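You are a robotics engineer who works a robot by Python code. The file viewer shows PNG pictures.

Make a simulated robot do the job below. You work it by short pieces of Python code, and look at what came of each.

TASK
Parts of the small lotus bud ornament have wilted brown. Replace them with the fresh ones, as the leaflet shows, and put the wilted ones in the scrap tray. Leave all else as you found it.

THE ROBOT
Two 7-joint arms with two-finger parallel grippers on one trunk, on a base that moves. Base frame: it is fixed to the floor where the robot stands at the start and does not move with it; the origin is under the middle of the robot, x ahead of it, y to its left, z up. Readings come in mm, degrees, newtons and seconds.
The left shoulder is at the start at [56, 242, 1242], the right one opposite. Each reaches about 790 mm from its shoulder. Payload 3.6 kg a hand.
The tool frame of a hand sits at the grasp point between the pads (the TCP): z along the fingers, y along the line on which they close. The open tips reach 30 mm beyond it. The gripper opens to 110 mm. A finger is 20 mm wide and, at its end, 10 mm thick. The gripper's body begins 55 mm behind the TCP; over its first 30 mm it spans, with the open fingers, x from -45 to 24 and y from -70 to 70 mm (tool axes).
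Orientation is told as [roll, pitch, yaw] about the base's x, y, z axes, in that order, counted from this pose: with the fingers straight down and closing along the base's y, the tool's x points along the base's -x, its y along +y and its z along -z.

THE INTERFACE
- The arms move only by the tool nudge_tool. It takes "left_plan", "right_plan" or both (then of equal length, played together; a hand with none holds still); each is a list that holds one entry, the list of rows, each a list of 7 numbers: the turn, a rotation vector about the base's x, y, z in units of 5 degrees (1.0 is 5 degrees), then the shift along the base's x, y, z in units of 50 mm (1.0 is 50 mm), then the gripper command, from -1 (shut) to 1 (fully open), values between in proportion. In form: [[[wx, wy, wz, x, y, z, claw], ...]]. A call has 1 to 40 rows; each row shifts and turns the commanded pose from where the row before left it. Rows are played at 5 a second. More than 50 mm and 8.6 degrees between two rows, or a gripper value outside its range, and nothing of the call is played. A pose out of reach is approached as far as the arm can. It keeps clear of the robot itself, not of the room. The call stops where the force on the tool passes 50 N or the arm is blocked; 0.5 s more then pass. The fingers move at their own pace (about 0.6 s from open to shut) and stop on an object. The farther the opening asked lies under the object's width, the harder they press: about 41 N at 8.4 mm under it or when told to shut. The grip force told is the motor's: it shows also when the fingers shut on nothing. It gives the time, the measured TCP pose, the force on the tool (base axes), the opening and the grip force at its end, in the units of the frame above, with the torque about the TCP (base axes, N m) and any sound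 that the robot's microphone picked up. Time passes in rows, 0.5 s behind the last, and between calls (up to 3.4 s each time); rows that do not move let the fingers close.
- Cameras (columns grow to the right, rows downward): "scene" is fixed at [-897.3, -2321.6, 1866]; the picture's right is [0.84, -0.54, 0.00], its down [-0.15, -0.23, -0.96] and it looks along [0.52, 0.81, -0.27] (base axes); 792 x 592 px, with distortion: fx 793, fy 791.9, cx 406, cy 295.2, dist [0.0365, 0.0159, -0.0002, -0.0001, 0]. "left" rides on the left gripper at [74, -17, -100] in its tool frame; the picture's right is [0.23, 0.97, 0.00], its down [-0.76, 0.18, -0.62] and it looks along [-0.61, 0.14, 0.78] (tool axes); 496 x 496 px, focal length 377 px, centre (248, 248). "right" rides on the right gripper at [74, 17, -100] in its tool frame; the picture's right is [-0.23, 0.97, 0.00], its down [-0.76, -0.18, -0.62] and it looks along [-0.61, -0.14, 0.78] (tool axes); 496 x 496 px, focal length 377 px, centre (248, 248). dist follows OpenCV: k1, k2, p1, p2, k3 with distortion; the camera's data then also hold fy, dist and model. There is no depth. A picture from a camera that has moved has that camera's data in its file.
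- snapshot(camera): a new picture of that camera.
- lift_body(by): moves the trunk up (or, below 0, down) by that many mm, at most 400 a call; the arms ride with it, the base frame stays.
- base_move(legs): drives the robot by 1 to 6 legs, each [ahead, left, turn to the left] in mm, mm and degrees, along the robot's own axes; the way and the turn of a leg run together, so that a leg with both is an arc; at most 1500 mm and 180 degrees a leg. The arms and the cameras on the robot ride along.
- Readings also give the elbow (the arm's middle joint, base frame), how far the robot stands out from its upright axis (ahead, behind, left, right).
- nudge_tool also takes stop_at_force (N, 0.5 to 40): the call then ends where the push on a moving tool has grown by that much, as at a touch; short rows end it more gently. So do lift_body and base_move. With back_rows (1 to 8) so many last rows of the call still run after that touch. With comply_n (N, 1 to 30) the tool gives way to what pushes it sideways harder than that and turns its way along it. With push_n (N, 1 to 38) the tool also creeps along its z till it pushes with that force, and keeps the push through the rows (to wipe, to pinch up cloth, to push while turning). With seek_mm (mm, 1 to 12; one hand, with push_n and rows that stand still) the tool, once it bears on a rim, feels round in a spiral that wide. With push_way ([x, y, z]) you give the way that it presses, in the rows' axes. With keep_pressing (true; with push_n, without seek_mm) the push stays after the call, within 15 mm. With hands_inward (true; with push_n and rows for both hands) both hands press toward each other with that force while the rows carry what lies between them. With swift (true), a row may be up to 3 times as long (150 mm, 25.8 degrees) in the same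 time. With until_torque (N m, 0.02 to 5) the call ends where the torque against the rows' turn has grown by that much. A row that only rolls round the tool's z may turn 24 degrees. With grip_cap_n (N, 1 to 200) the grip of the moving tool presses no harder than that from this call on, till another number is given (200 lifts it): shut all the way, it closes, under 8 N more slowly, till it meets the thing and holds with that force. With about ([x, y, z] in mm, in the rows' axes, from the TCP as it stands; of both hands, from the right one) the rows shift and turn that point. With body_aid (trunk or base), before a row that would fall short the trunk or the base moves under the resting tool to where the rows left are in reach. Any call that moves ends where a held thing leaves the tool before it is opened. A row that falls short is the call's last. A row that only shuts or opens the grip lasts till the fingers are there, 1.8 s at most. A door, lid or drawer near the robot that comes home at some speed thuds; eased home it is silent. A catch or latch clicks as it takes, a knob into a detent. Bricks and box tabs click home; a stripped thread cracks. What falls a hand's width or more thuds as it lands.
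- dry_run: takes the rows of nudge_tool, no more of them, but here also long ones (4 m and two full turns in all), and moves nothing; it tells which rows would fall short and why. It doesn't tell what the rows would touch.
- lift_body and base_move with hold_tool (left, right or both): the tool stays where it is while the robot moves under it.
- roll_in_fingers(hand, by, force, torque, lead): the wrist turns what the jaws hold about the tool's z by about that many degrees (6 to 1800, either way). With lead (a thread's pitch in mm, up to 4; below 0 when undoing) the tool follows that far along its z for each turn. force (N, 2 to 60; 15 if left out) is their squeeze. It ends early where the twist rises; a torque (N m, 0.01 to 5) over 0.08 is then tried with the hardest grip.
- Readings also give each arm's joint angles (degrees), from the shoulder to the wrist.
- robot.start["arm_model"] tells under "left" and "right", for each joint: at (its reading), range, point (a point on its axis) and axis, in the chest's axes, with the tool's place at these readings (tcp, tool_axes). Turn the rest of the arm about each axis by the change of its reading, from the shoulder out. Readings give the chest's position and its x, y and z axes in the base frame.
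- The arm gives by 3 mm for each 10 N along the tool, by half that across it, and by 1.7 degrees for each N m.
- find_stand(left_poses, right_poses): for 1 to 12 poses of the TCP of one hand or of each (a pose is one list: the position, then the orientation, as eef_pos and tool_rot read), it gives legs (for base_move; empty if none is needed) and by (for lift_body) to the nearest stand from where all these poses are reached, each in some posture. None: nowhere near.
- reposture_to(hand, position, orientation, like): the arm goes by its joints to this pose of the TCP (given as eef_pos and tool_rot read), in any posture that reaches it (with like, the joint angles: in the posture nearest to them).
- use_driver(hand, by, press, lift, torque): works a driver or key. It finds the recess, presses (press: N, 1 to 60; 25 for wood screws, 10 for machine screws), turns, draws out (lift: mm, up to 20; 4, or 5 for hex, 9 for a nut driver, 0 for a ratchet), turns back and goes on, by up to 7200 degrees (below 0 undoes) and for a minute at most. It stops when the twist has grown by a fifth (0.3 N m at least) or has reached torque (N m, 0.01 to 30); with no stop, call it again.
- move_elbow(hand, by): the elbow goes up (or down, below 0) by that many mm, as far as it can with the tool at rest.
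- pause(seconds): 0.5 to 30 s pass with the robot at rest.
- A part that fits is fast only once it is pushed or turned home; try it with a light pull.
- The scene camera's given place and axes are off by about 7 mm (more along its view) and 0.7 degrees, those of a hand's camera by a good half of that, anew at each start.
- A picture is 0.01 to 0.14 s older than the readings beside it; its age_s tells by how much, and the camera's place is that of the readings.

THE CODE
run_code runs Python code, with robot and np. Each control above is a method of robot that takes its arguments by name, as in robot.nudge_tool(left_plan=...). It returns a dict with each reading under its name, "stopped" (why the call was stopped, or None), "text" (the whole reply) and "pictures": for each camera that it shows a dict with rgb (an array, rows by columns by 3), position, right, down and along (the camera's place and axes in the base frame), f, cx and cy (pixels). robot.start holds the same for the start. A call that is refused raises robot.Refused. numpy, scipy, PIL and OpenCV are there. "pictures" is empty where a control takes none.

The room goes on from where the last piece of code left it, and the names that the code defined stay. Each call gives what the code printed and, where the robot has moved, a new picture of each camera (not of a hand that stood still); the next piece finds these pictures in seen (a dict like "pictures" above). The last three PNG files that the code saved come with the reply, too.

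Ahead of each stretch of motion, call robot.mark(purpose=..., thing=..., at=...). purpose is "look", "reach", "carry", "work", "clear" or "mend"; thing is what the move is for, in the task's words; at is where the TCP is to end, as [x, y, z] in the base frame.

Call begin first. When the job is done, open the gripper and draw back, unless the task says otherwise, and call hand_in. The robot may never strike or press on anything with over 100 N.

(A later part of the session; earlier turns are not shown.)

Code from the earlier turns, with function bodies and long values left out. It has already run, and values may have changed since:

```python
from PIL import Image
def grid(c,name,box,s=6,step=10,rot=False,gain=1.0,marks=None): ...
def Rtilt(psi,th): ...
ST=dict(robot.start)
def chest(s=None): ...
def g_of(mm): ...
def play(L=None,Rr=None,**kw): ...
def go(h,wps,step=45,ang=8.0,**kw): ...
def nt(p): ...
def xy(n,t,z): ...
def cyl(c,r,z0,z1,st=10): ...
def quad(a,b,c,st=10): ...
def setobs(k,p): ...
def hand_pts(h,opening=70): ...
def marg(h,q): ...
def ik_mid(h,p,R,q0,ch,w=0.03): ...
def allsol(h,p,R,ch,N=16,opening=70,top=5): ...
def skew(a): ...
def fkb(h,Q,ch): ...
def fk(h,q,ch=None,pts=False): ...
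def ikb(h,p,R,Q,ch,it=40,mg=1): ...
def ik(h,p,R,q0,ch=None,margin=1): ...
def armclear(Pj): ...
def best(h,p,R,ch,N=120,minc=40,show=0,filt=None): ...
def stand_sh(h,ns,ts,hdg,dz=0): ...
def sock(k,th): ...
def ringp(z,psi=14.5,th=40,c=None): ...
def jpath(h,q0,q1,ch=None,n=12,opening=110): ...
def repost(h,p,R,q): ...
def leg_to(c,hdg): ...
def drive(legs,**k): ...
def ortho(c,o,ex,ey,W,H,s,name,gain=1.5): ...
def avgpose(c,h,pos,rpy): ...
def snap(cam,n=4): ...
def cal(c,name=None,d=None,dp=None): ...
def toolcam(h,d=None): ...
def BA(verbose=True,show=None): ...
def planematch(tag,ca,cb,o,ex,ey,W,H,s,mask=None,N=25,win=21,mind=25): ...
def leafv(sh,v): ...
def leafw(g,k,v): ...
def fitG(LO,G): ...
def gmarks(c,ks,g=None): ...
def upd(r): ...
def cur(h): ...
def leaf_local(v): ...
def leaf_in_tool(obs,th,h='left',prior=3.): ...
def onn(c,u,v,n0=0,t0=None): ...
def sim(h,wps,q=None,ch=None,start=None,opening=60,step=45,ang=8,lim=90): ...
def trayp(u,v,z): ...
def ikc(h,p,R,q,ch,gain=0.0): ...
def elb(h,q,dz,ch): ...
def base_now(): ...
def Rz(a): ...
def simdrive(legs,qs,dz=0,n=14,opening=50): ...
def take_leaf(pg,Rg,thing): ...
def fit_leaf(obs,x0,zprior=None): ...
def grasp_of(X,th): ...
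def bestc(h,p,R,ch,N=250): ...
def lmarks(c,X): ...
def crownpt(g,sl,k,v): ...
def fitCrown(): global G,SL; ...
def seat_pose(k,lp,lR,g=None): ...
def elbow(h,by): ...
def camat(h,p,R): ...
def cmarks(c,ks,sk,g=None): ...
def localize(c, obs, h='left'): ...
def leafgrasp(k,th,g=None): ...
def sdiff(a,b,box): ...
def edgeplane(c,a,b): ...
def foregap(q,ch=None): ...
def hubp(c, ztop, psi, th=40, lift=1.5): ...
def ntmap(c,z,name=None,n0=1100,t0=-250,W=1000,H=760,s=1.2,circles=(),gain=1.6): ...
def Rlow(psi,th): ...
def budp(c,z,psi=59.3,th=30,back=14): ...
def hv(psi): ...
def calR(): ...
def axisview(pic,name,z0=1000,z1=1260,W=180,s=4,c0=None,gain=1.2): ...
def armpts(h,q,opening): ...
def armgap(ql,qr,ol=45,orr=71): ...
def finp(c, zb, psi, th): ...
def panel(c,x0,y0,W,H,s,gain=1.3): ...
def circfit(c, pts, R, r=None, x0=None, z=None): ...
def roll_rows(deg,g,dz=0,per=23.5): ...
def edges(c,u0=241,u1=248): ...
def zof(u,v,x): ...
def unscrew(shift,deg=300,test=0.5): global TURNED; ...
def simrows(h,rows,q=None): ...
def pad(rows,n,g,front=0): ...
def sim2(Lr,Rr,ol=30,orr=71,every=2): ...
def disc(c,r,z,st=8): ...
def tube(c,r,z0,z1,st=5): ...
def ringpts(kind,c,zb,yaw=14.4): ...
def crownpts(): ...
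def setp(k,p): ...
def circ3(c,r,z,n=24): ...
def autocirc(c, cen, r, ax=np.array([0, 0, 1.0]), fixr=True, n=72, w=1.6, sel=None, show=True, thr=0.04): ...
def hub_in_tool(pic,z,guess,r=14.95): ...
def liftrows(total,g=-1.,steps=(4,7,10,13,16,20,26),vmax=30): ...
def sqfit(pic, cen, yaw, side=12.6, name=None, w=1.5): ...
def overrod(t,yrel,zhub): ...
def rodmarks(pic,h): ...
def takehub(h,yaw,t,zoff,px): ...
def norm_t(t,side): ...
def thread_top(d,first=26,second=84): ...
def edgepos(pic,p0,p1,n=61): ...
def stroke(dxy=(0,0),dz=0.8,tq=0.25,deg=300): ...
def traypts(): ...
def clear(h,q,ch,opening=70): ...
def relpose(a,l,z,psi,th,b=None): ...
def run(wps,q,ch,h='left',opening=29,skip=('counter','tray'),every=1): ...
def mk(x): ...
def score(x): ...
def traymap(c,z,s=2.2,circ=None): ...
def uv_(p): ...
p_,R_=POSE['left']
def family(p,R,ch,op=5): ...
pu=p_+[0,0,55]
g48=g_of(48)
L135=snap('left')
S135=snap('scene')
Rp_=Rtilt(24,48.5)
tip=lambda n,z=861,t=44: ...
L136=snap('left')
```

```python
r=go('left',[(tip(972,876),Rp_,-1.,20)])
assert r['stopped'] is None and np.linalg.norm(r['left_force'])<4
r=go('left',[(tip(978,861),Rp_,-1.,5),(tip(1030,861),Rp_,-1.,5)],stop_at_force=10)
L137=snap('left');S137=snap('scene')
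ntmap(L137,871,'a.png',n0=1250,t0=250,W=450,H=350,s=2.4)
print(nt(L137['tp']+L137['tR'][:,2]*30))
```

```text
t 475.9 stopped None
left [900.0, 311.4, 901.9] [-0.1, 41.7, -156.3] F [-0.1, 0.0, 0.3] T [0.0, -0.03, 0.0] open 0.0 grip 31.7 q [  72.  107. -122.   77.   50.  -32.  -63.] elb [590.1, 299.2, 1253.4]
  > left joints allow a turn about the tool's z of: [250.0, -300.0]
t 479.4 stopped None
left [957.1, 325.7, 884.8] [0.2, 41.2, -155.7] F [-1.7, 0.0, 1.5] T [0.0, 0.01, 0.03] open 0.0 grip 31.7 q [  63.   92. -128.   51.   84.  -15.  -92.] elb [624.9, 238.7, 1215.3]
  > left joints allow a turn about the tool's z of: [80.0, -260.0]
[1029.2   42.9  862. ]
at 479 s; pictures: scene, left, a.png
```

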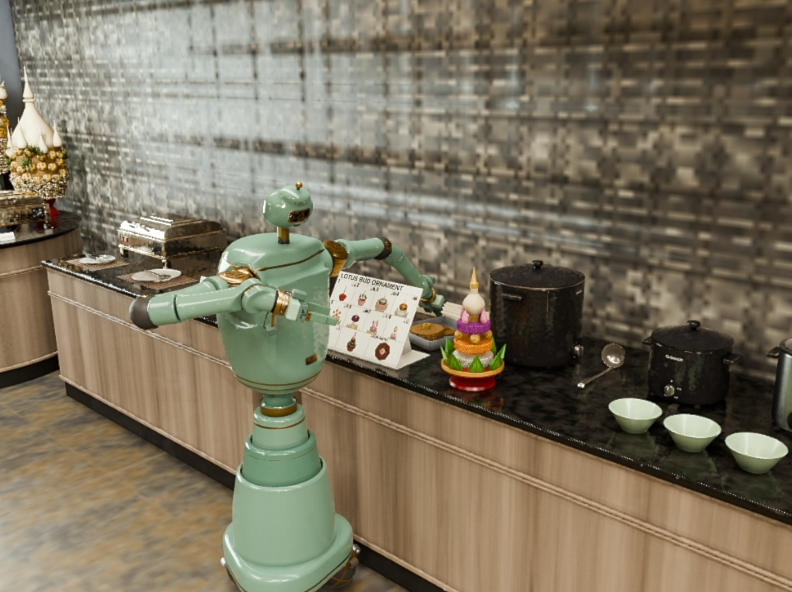

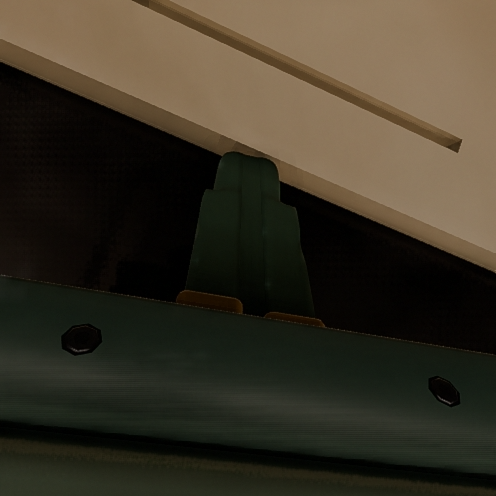

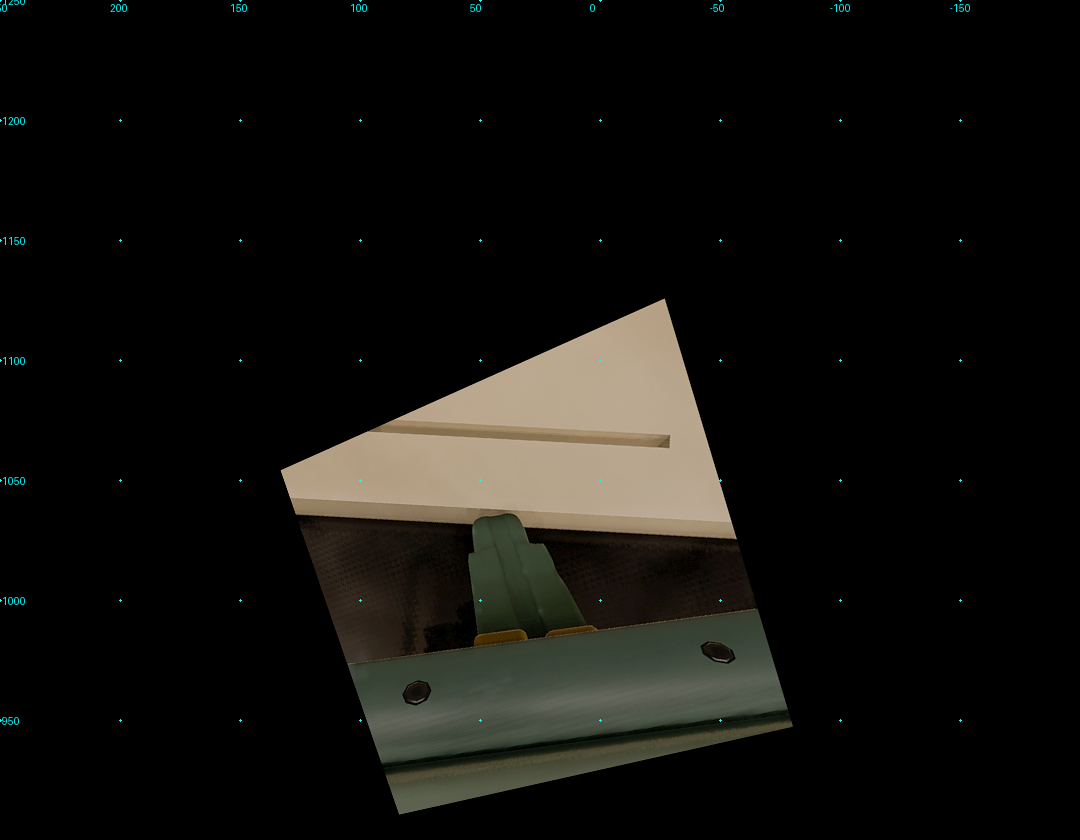

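```python
r=go('left',[(tip(1041,861),Rp_,-1.,4)],stop_at_force=8)
L138=snap('left');ntmap(L138,871,'a.png',n0=1200,t0=180,W=300,H=250,s=3.2)
g90=g_of(90)
out=[(tip(1015,868),Rp_,-1.,14),(tip(975,950),Rtilt(20,50),g_of(20),30),(xy(850,-90,1100),Rtilt(-10,60),g90),(xy(700,-250,1215),Rtilt(-50,63),g90),(xy(360,-345,1250),Rtilt(-70,60),g90)]
sim('left',out,opening=60,lim=90)
print(run(out,np.array(ST['left_joint angles'],float),chest(),opening=90,skip=('counter','tray','ring')))
```

```text
t 480.6 stopped None
left [966.7, 329.4, 883.5] [0.0, 41.7, -156.2] F [-3.9, -0.7, 3.8] T [0.01, 0.0, 0.0] open 0.0 grip 32.0 q [  60.   88. -130.   44.  104.  -11. -109.] elb [630.4, 226.7, 1207.3]
  > left joints allow a turn about the tool's z of: [60.0, -280.0]
[995.  41. 890.] 2 r q [  67.   97. -126.   59.   67.  -19.  -78.] err 0.0 dq 25 E [ 665.   71. 1231.] {'leaflet': (72, 'upper'), 'counter': (17, 'hand'), 'tray': (16, 'hand'), 'ring': (68, 'hand')}
[955.  41. 972.] 4 r q [  68.  117. -106.   82.   67.  -36.  -88.] err 0.0 dq 7 E [ 630.  152. 1286.] {'counter': (40, 'hand'), 'tray': (35, 'hand'), 'ring': (74, 'hand')}
[ 850.  -90. 1100.] 5 r q [  59.  128.  -74.  106.  101.  -55. -122.] err 0.0 dq 8 E [ 598.  173. 1349.] {'tray': (86, 'hand')}
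[ 700. -250. 1215.] 6 r q [  48.  117.  -32.  113.  127.  -82. -133.] err 0.0 dq 10 E [ 630.  114. 1351.] {}
[ 360. -345. 1250.] 8 r q [  -5.  144.   38.  130.  131.  -61. -101.] err 0.0 dq 12 E [ 538.  -41. 1494.] {}
(array([  -4.6,  143.9,   38.1,  130.3,  130.7,  -60.9, -101. ]), (72.02004237764194, 'leaflet', 'upper'), np.float64(3.0883386121419107), np.float64(7.113331900922978e-13), 25, np.float64(25.190971589324164))
at 481 s; pictures: scene, left, a.png
```

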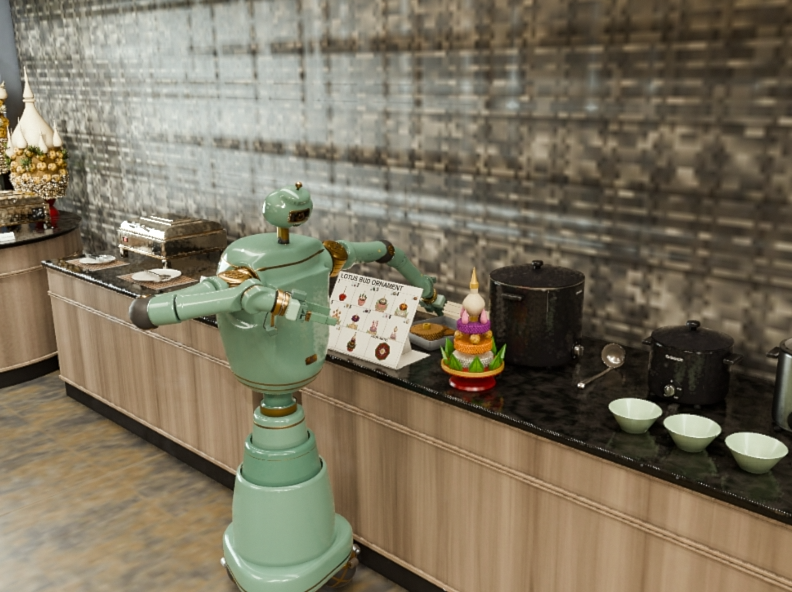

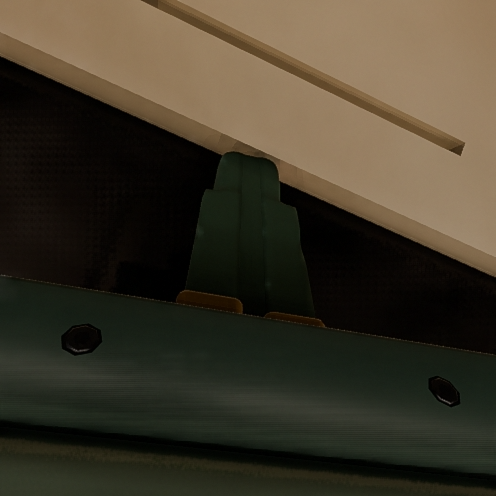

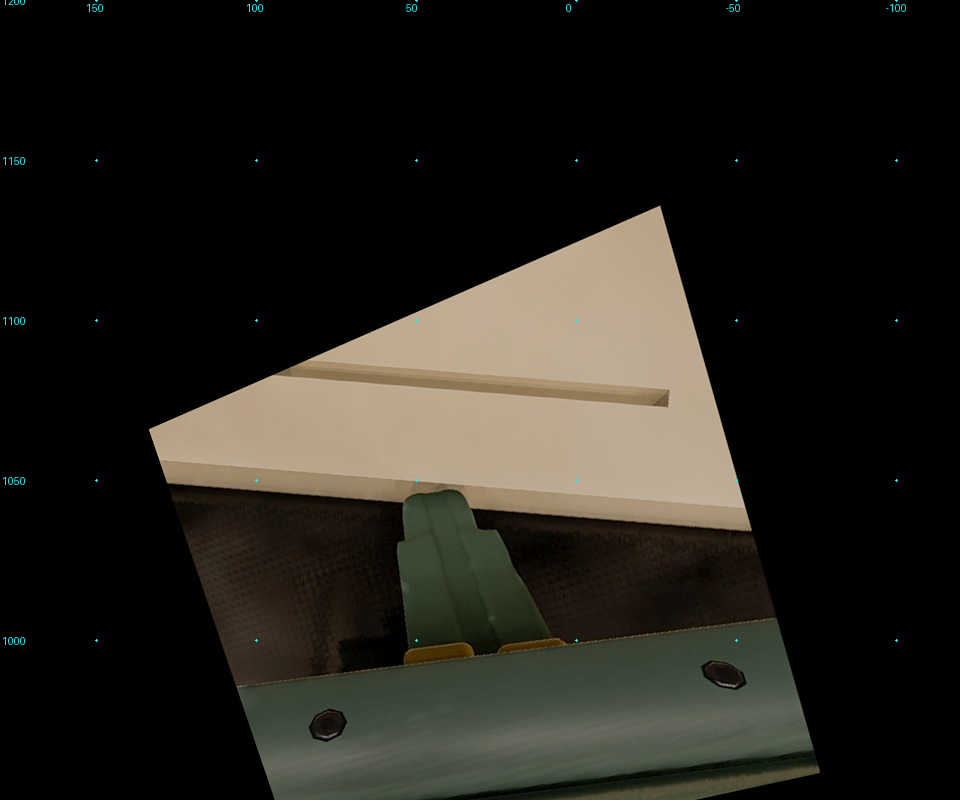

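```python
out1=[(tip(1020,866),Rp_,-1.,8),(tip(975,950),Rtilt(20,50),g_of(20),30),(xy(845,-95,1110),Rtilt(-8,60),g90)]
robot.mark(purpose='clear',thing='leaf block',at=[float(x) for x in out1[-1][0]])
r=go('left',out1)
L139=snap('left');S139=snap('scene')
grid(L139,'a.png',(0,0,496,380),2.4,step=50,gain=1.6)
qn=np.array(ST['left_joint angles'],float)
for w in ([(xy(700,-260,1215),Rtilt(-15,62),g90),(xy(430,-300,1230),Rtilt(-20,58),g90)],[(xy(700,-260,1215),Rtilt(-5,60),g90),(xy(400,-300,1200),Rtilt(0,55),g90)],[(xy(720,-280,1200),Rtilt(-30,60),g90),(xy(400,-330,1200),Rtilt(-40,55),g90)]):
    print(run(w,qn,chest(),opening=90,skip=('counter','tray','ring')));sim('left',w,opening=90,lim=130)
```

```text
t 483.6 stopped None
left [837.6, 150.7, 1107.5] [0.0, 30.1, 172.0] F [-0.7, -0.1, 1.1] T [-0.02, 0.03, 0.0] open 89.8 grip 0.0 q [  55.  129.  -71.  107.  101.  -55. -118.] elb [526.3, 333.5, 1363.2]
  > left joints allow a turn about the tool's z of: [50.0, -350.0]
(array([ -4.6, 146. ,  36. , 134.8, 133.8, -86.3, -42.2]), (87.33590236251834, 'leaflet', 'hand'), np.float64(1.0000000000000853), np.float64(8.843004651601853e-13), 13, np.float64(12.53187237392143))
[ 700. -260. 1215.] 6 r q [ 25. 125. -17. 116. 119. -81. -89.] err 0.0 dq 11 E [ 612.   74. 1413.] {'leaflet': (107, 'hand')}
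[ 430. -300. 1230.] 7 r q [ -5. 146.  36. 135. 134. -86. -42.] err 0.0 dq 13 E [ 531.  -43. 1500.] {'leaflet': (87, 'hand')}
(array([ -31.4,  146. ,   59.5,  131.3,  145.5, -118.7,    5.3]), (74.70801321806606, 'leaflet', 'hand'), np.float64(1.0000000000000853), np.float64(7.505298035128362e-13), 13, np.float64(19.552445553459002))
[ 700. -260. 1215.] 6 r q [ 20. 128. -14. 116. 118. -82. -76.] err 0.0 dq 11 E [ 604.   60. 1429.] {'leaflet': (108, 'hand')}
[ 400. -300. 1200.] 7 r q [ -31.  146.   60.  131.  146. -119.    5.] err 0.0 dq 20 E [ 541. -148. 1448.] {'leaflet': (75, 'hand'), 'purple': (128, 'hand'), 'bud': (128, 'hand')}
(array([-11.5, 146. ,  38.5, 138.5, 115.5, -74.3, -51.4]), (88.92576235332304, 'leaflet', 'hand'), np.float64(1.0000000000001137), np.float64(7.525611588905592e-13), 14, np.float64(12.18772444189629))
[ 720. -280. 1200.] 6 r q [  33.  114.  -21.  112.  113.  -81. -106.] err 0.0 dq 12 E [ 641.   78. 1359.] {'leaflet': (104, 'hand'), 'pot': (119, 'hand')}
[ 400. -330. 1200.] 8 r q [-11. 146.  38. 139. 115. -74. -51.] err 0.0 dq 11 E [ 535.  -73. 1490.] {'leaflet': (89, 'hand'), 'purple': (114, 'hand'), 'bud': (114, 'hand'), 'finial': (125, 'hand')}
at 484 s; pictures: scene, left, a.png
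```

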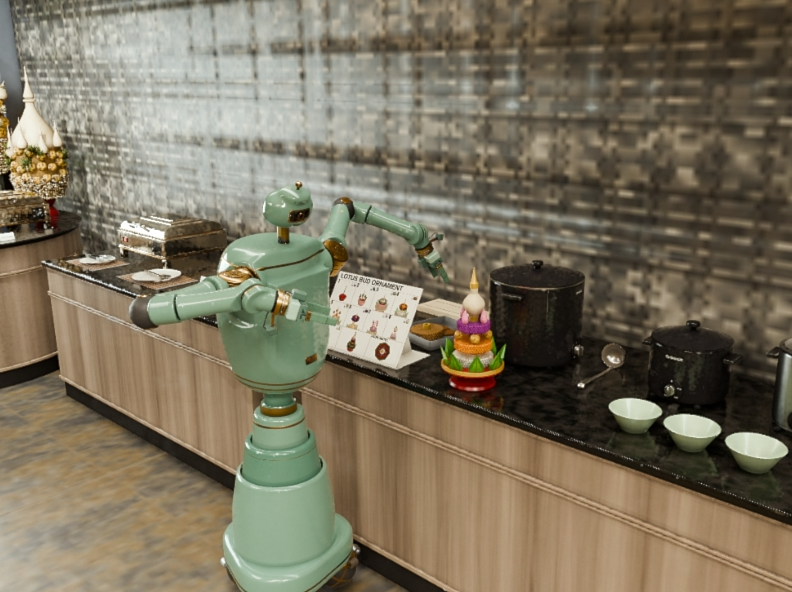

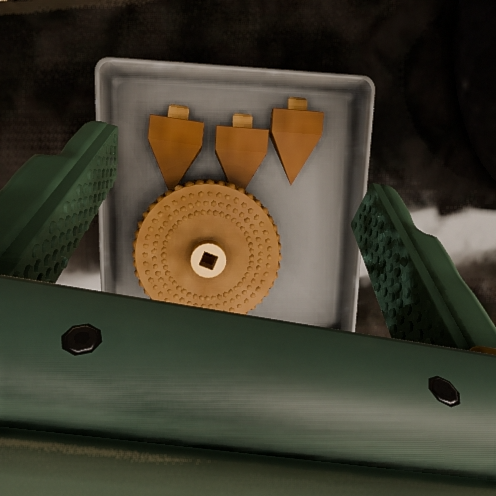

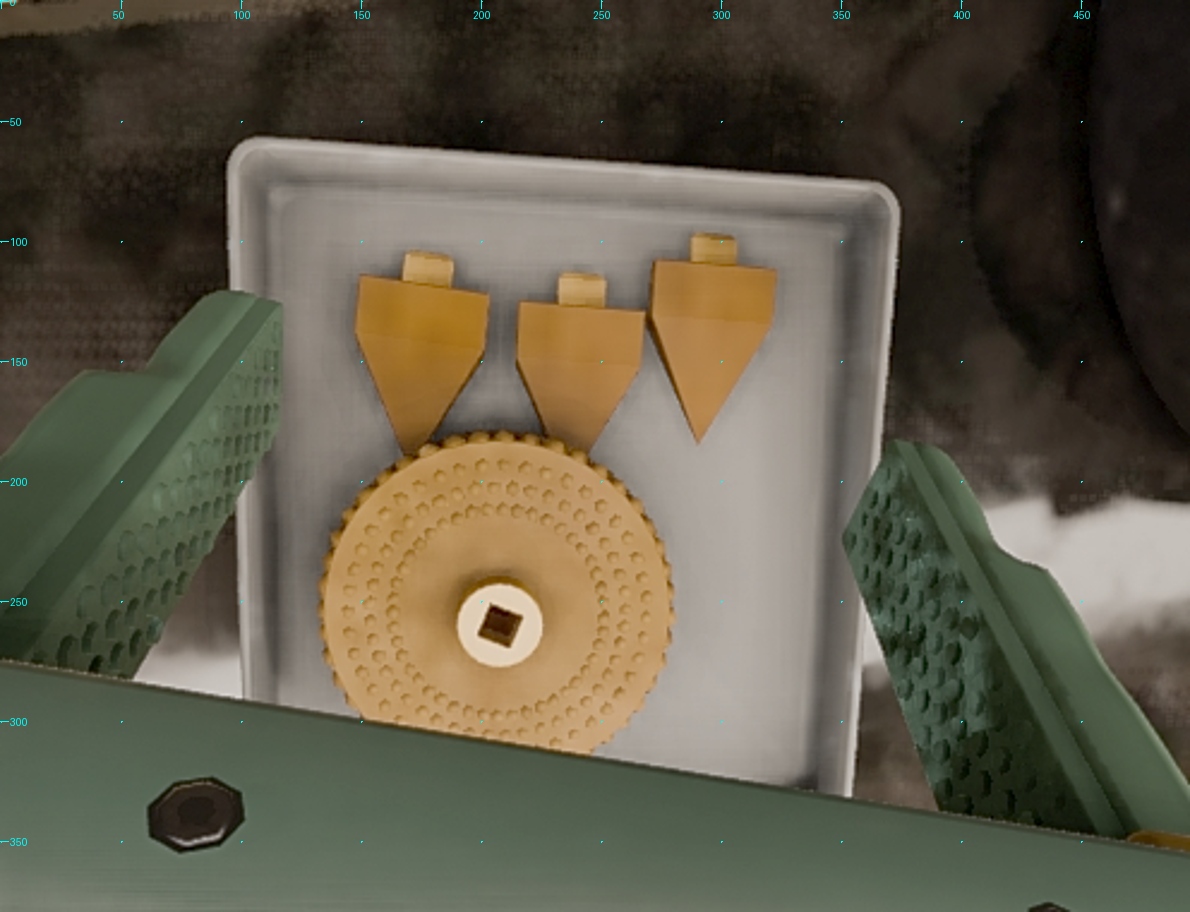

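```python
w=[(xy(760,-170,1240),Rtilt(-40,55),g90),(xy(640,-230,1310),Rtilt(-80,48),g90)]
res=run(w,qn,chest(),opening=90,skip=('counter','tray','ring'));print(res);sim('left',w,opening=90,lim=220)
assert res[1][0]>80 and res[3]<1 and res[2]>8
robot.mark(purpose='clear',thing='lotus bud ornament',at=[float(x) for x in w[-1][0]])
r=go('left',w)
L140=snap('left');S140=snap('scene',6)
grid(L140,'a.png',(0,0,496,380),2.4,step=50,gain=1.5)
A0=robot.start['pictures']['scene']['rgb']
Image.fromarray(np.vstack([A0[250:490,325:792],S140['rgb'][250:490,325:792]])).resize((1308,1344),Image.BICUBIC).save('b.png')
```

```text
(array([  65.9,  120.2,  -31.7,  113.9,  148.3,  -82.7, -165.4]), (130.4292121568313, 'leaflet', 'hand'), np.float64(6.559638704443188), np.float64(7.100250000565709e-13), 11, np.float64(5.801220234024328))
[ 760. -170. 1240.] 5 r q [  60.  131.  -48.  113.  126.  -70. -144.] err 0.0 dq 6 E [ 582.  184. 1368.] {'leaflet': (130, 'hand'), 'pot': (186, 'hand'), 'ring': (213, 'hand')}
[ 640. -230. 1310.] 6 r q [  66.  120.  -32.  114.  148.  -83. -165.] err 0.0 dq 5 E [ 616.  158. 1334.] {'leaflet': (143, 'hand'), 'pot': (208, 'hand')}
Traceback (most recent call last):
  File "code244", line 3, in <module>
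    assert res[1][0]>80 and res[3]<1 and res[2]>8
           ^^^^^^^^^^^^^^^^^^^^^^^^^^^^^^^^^^^^^^
AssertionError
at 484 s; pictures: none, as the robot has not moved
```

```python
w=[(xy(760,-170,1240),Rtilt(-35,55),g90),(xy(640,-230,1310),Rtilt(-68,48),g90)]
res=run(w,qn,chest(),opening=90,skip=('counter','tray','ring'));print(res)
assert res[1][0]>80 and res[3]<1 and res[2]>8
robot.mark(purpose='clear',thing='lotus bud ornament',at=[float(x) for x in w[-1][0]])
r=go('left',w)
L140=snap('left');S140=snap('scene',6)
grid(L140,'a.png',(0,0,496,380),2.4,step=50,gain=1.5)
A0=robot.start['pictures']['scene']['rgb']
Image.fromarray(np.vstack([A0[250:490,325:792],S140['rgb'][250:490,325:792]])).resize((1308,1344),Image.BICUBIC).save('b.png')
```

```text
(array([  62.2,  124.7,  -29.4,  118.8,  140.5,  -76.5, -153.1]), (131.53232911875793, 'leaflet', 'hand'), np.float64(13.991717575580026), np.float64(7.005466804393757e-13), 9, np.float64(6.903189423924282))
t 485.7 stopped None
left [681.3, -41.5, 1311.9] [-0.4, 41.7, 111.9] F [0.6, 0.6, -0.1] T [0.03, 0.0, -0.02] open 89.8 grip 0.0 q [  63.  122.  -28.  118.  140.  -80. -150.] elb [540.6, 327.5, 1342.4]
  > left joints allow a turn about the tool's z of: [40.0, -350.0]
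at 486 s; pictures: scene, left, a.png, b.png
```

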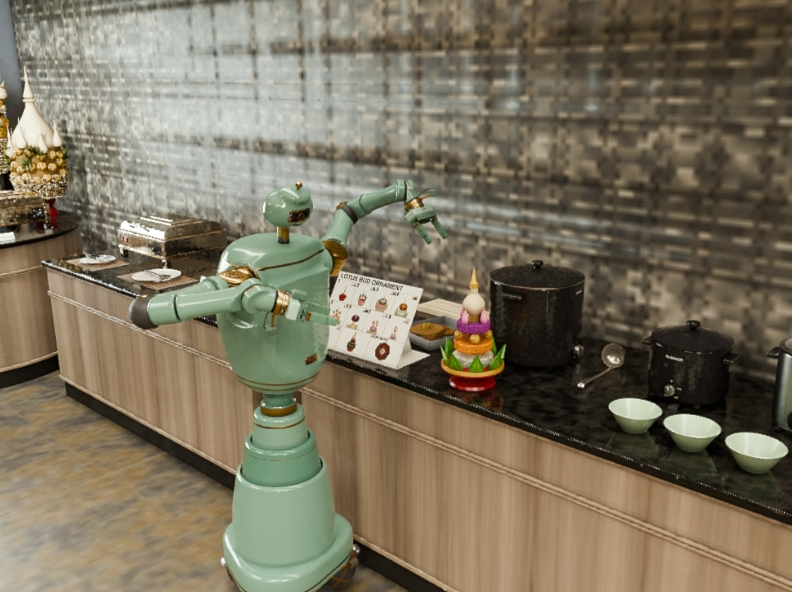

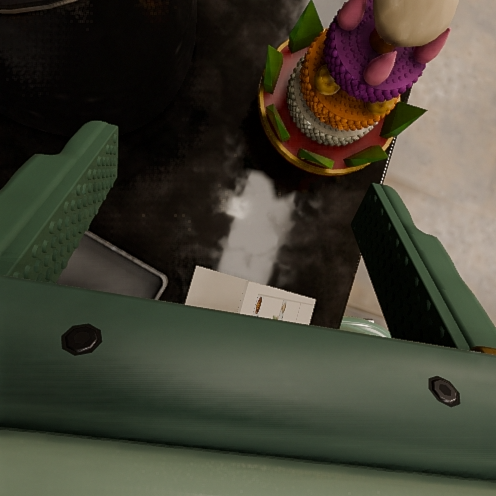

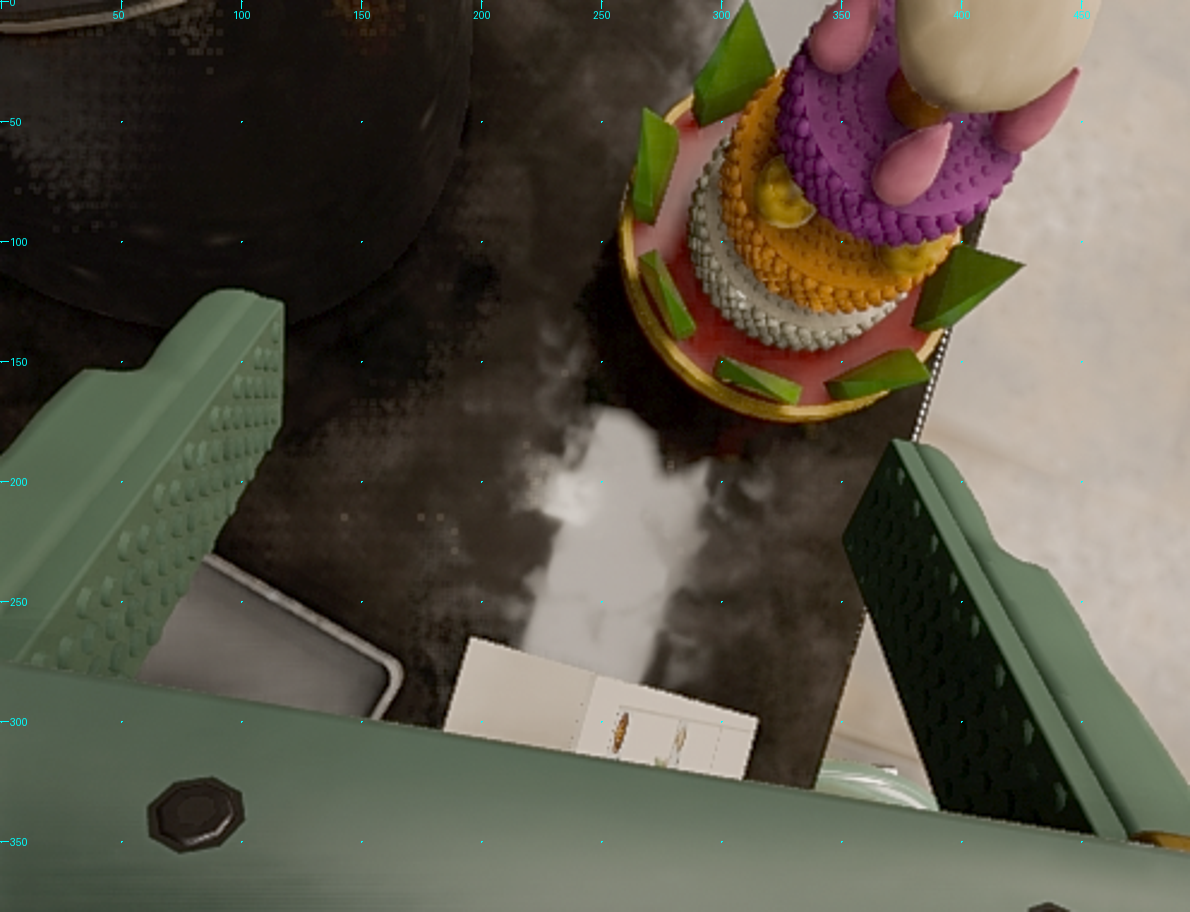

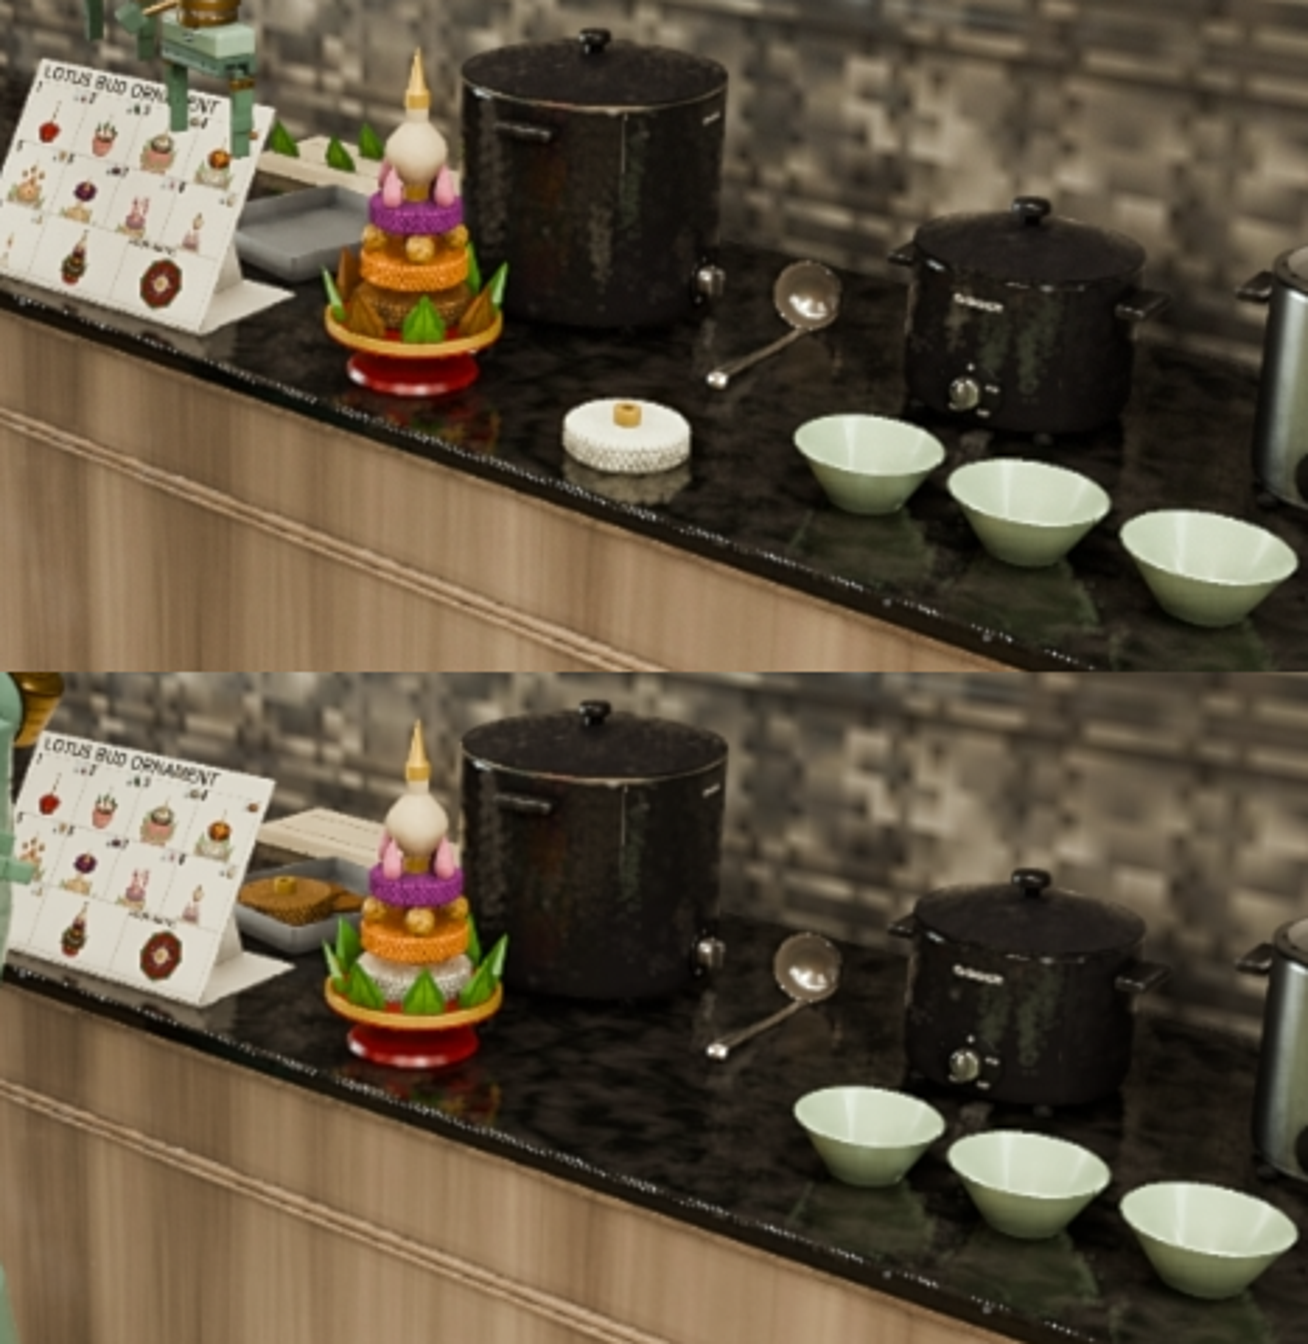

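Request:
hand_in()

```text
Handed in.
```

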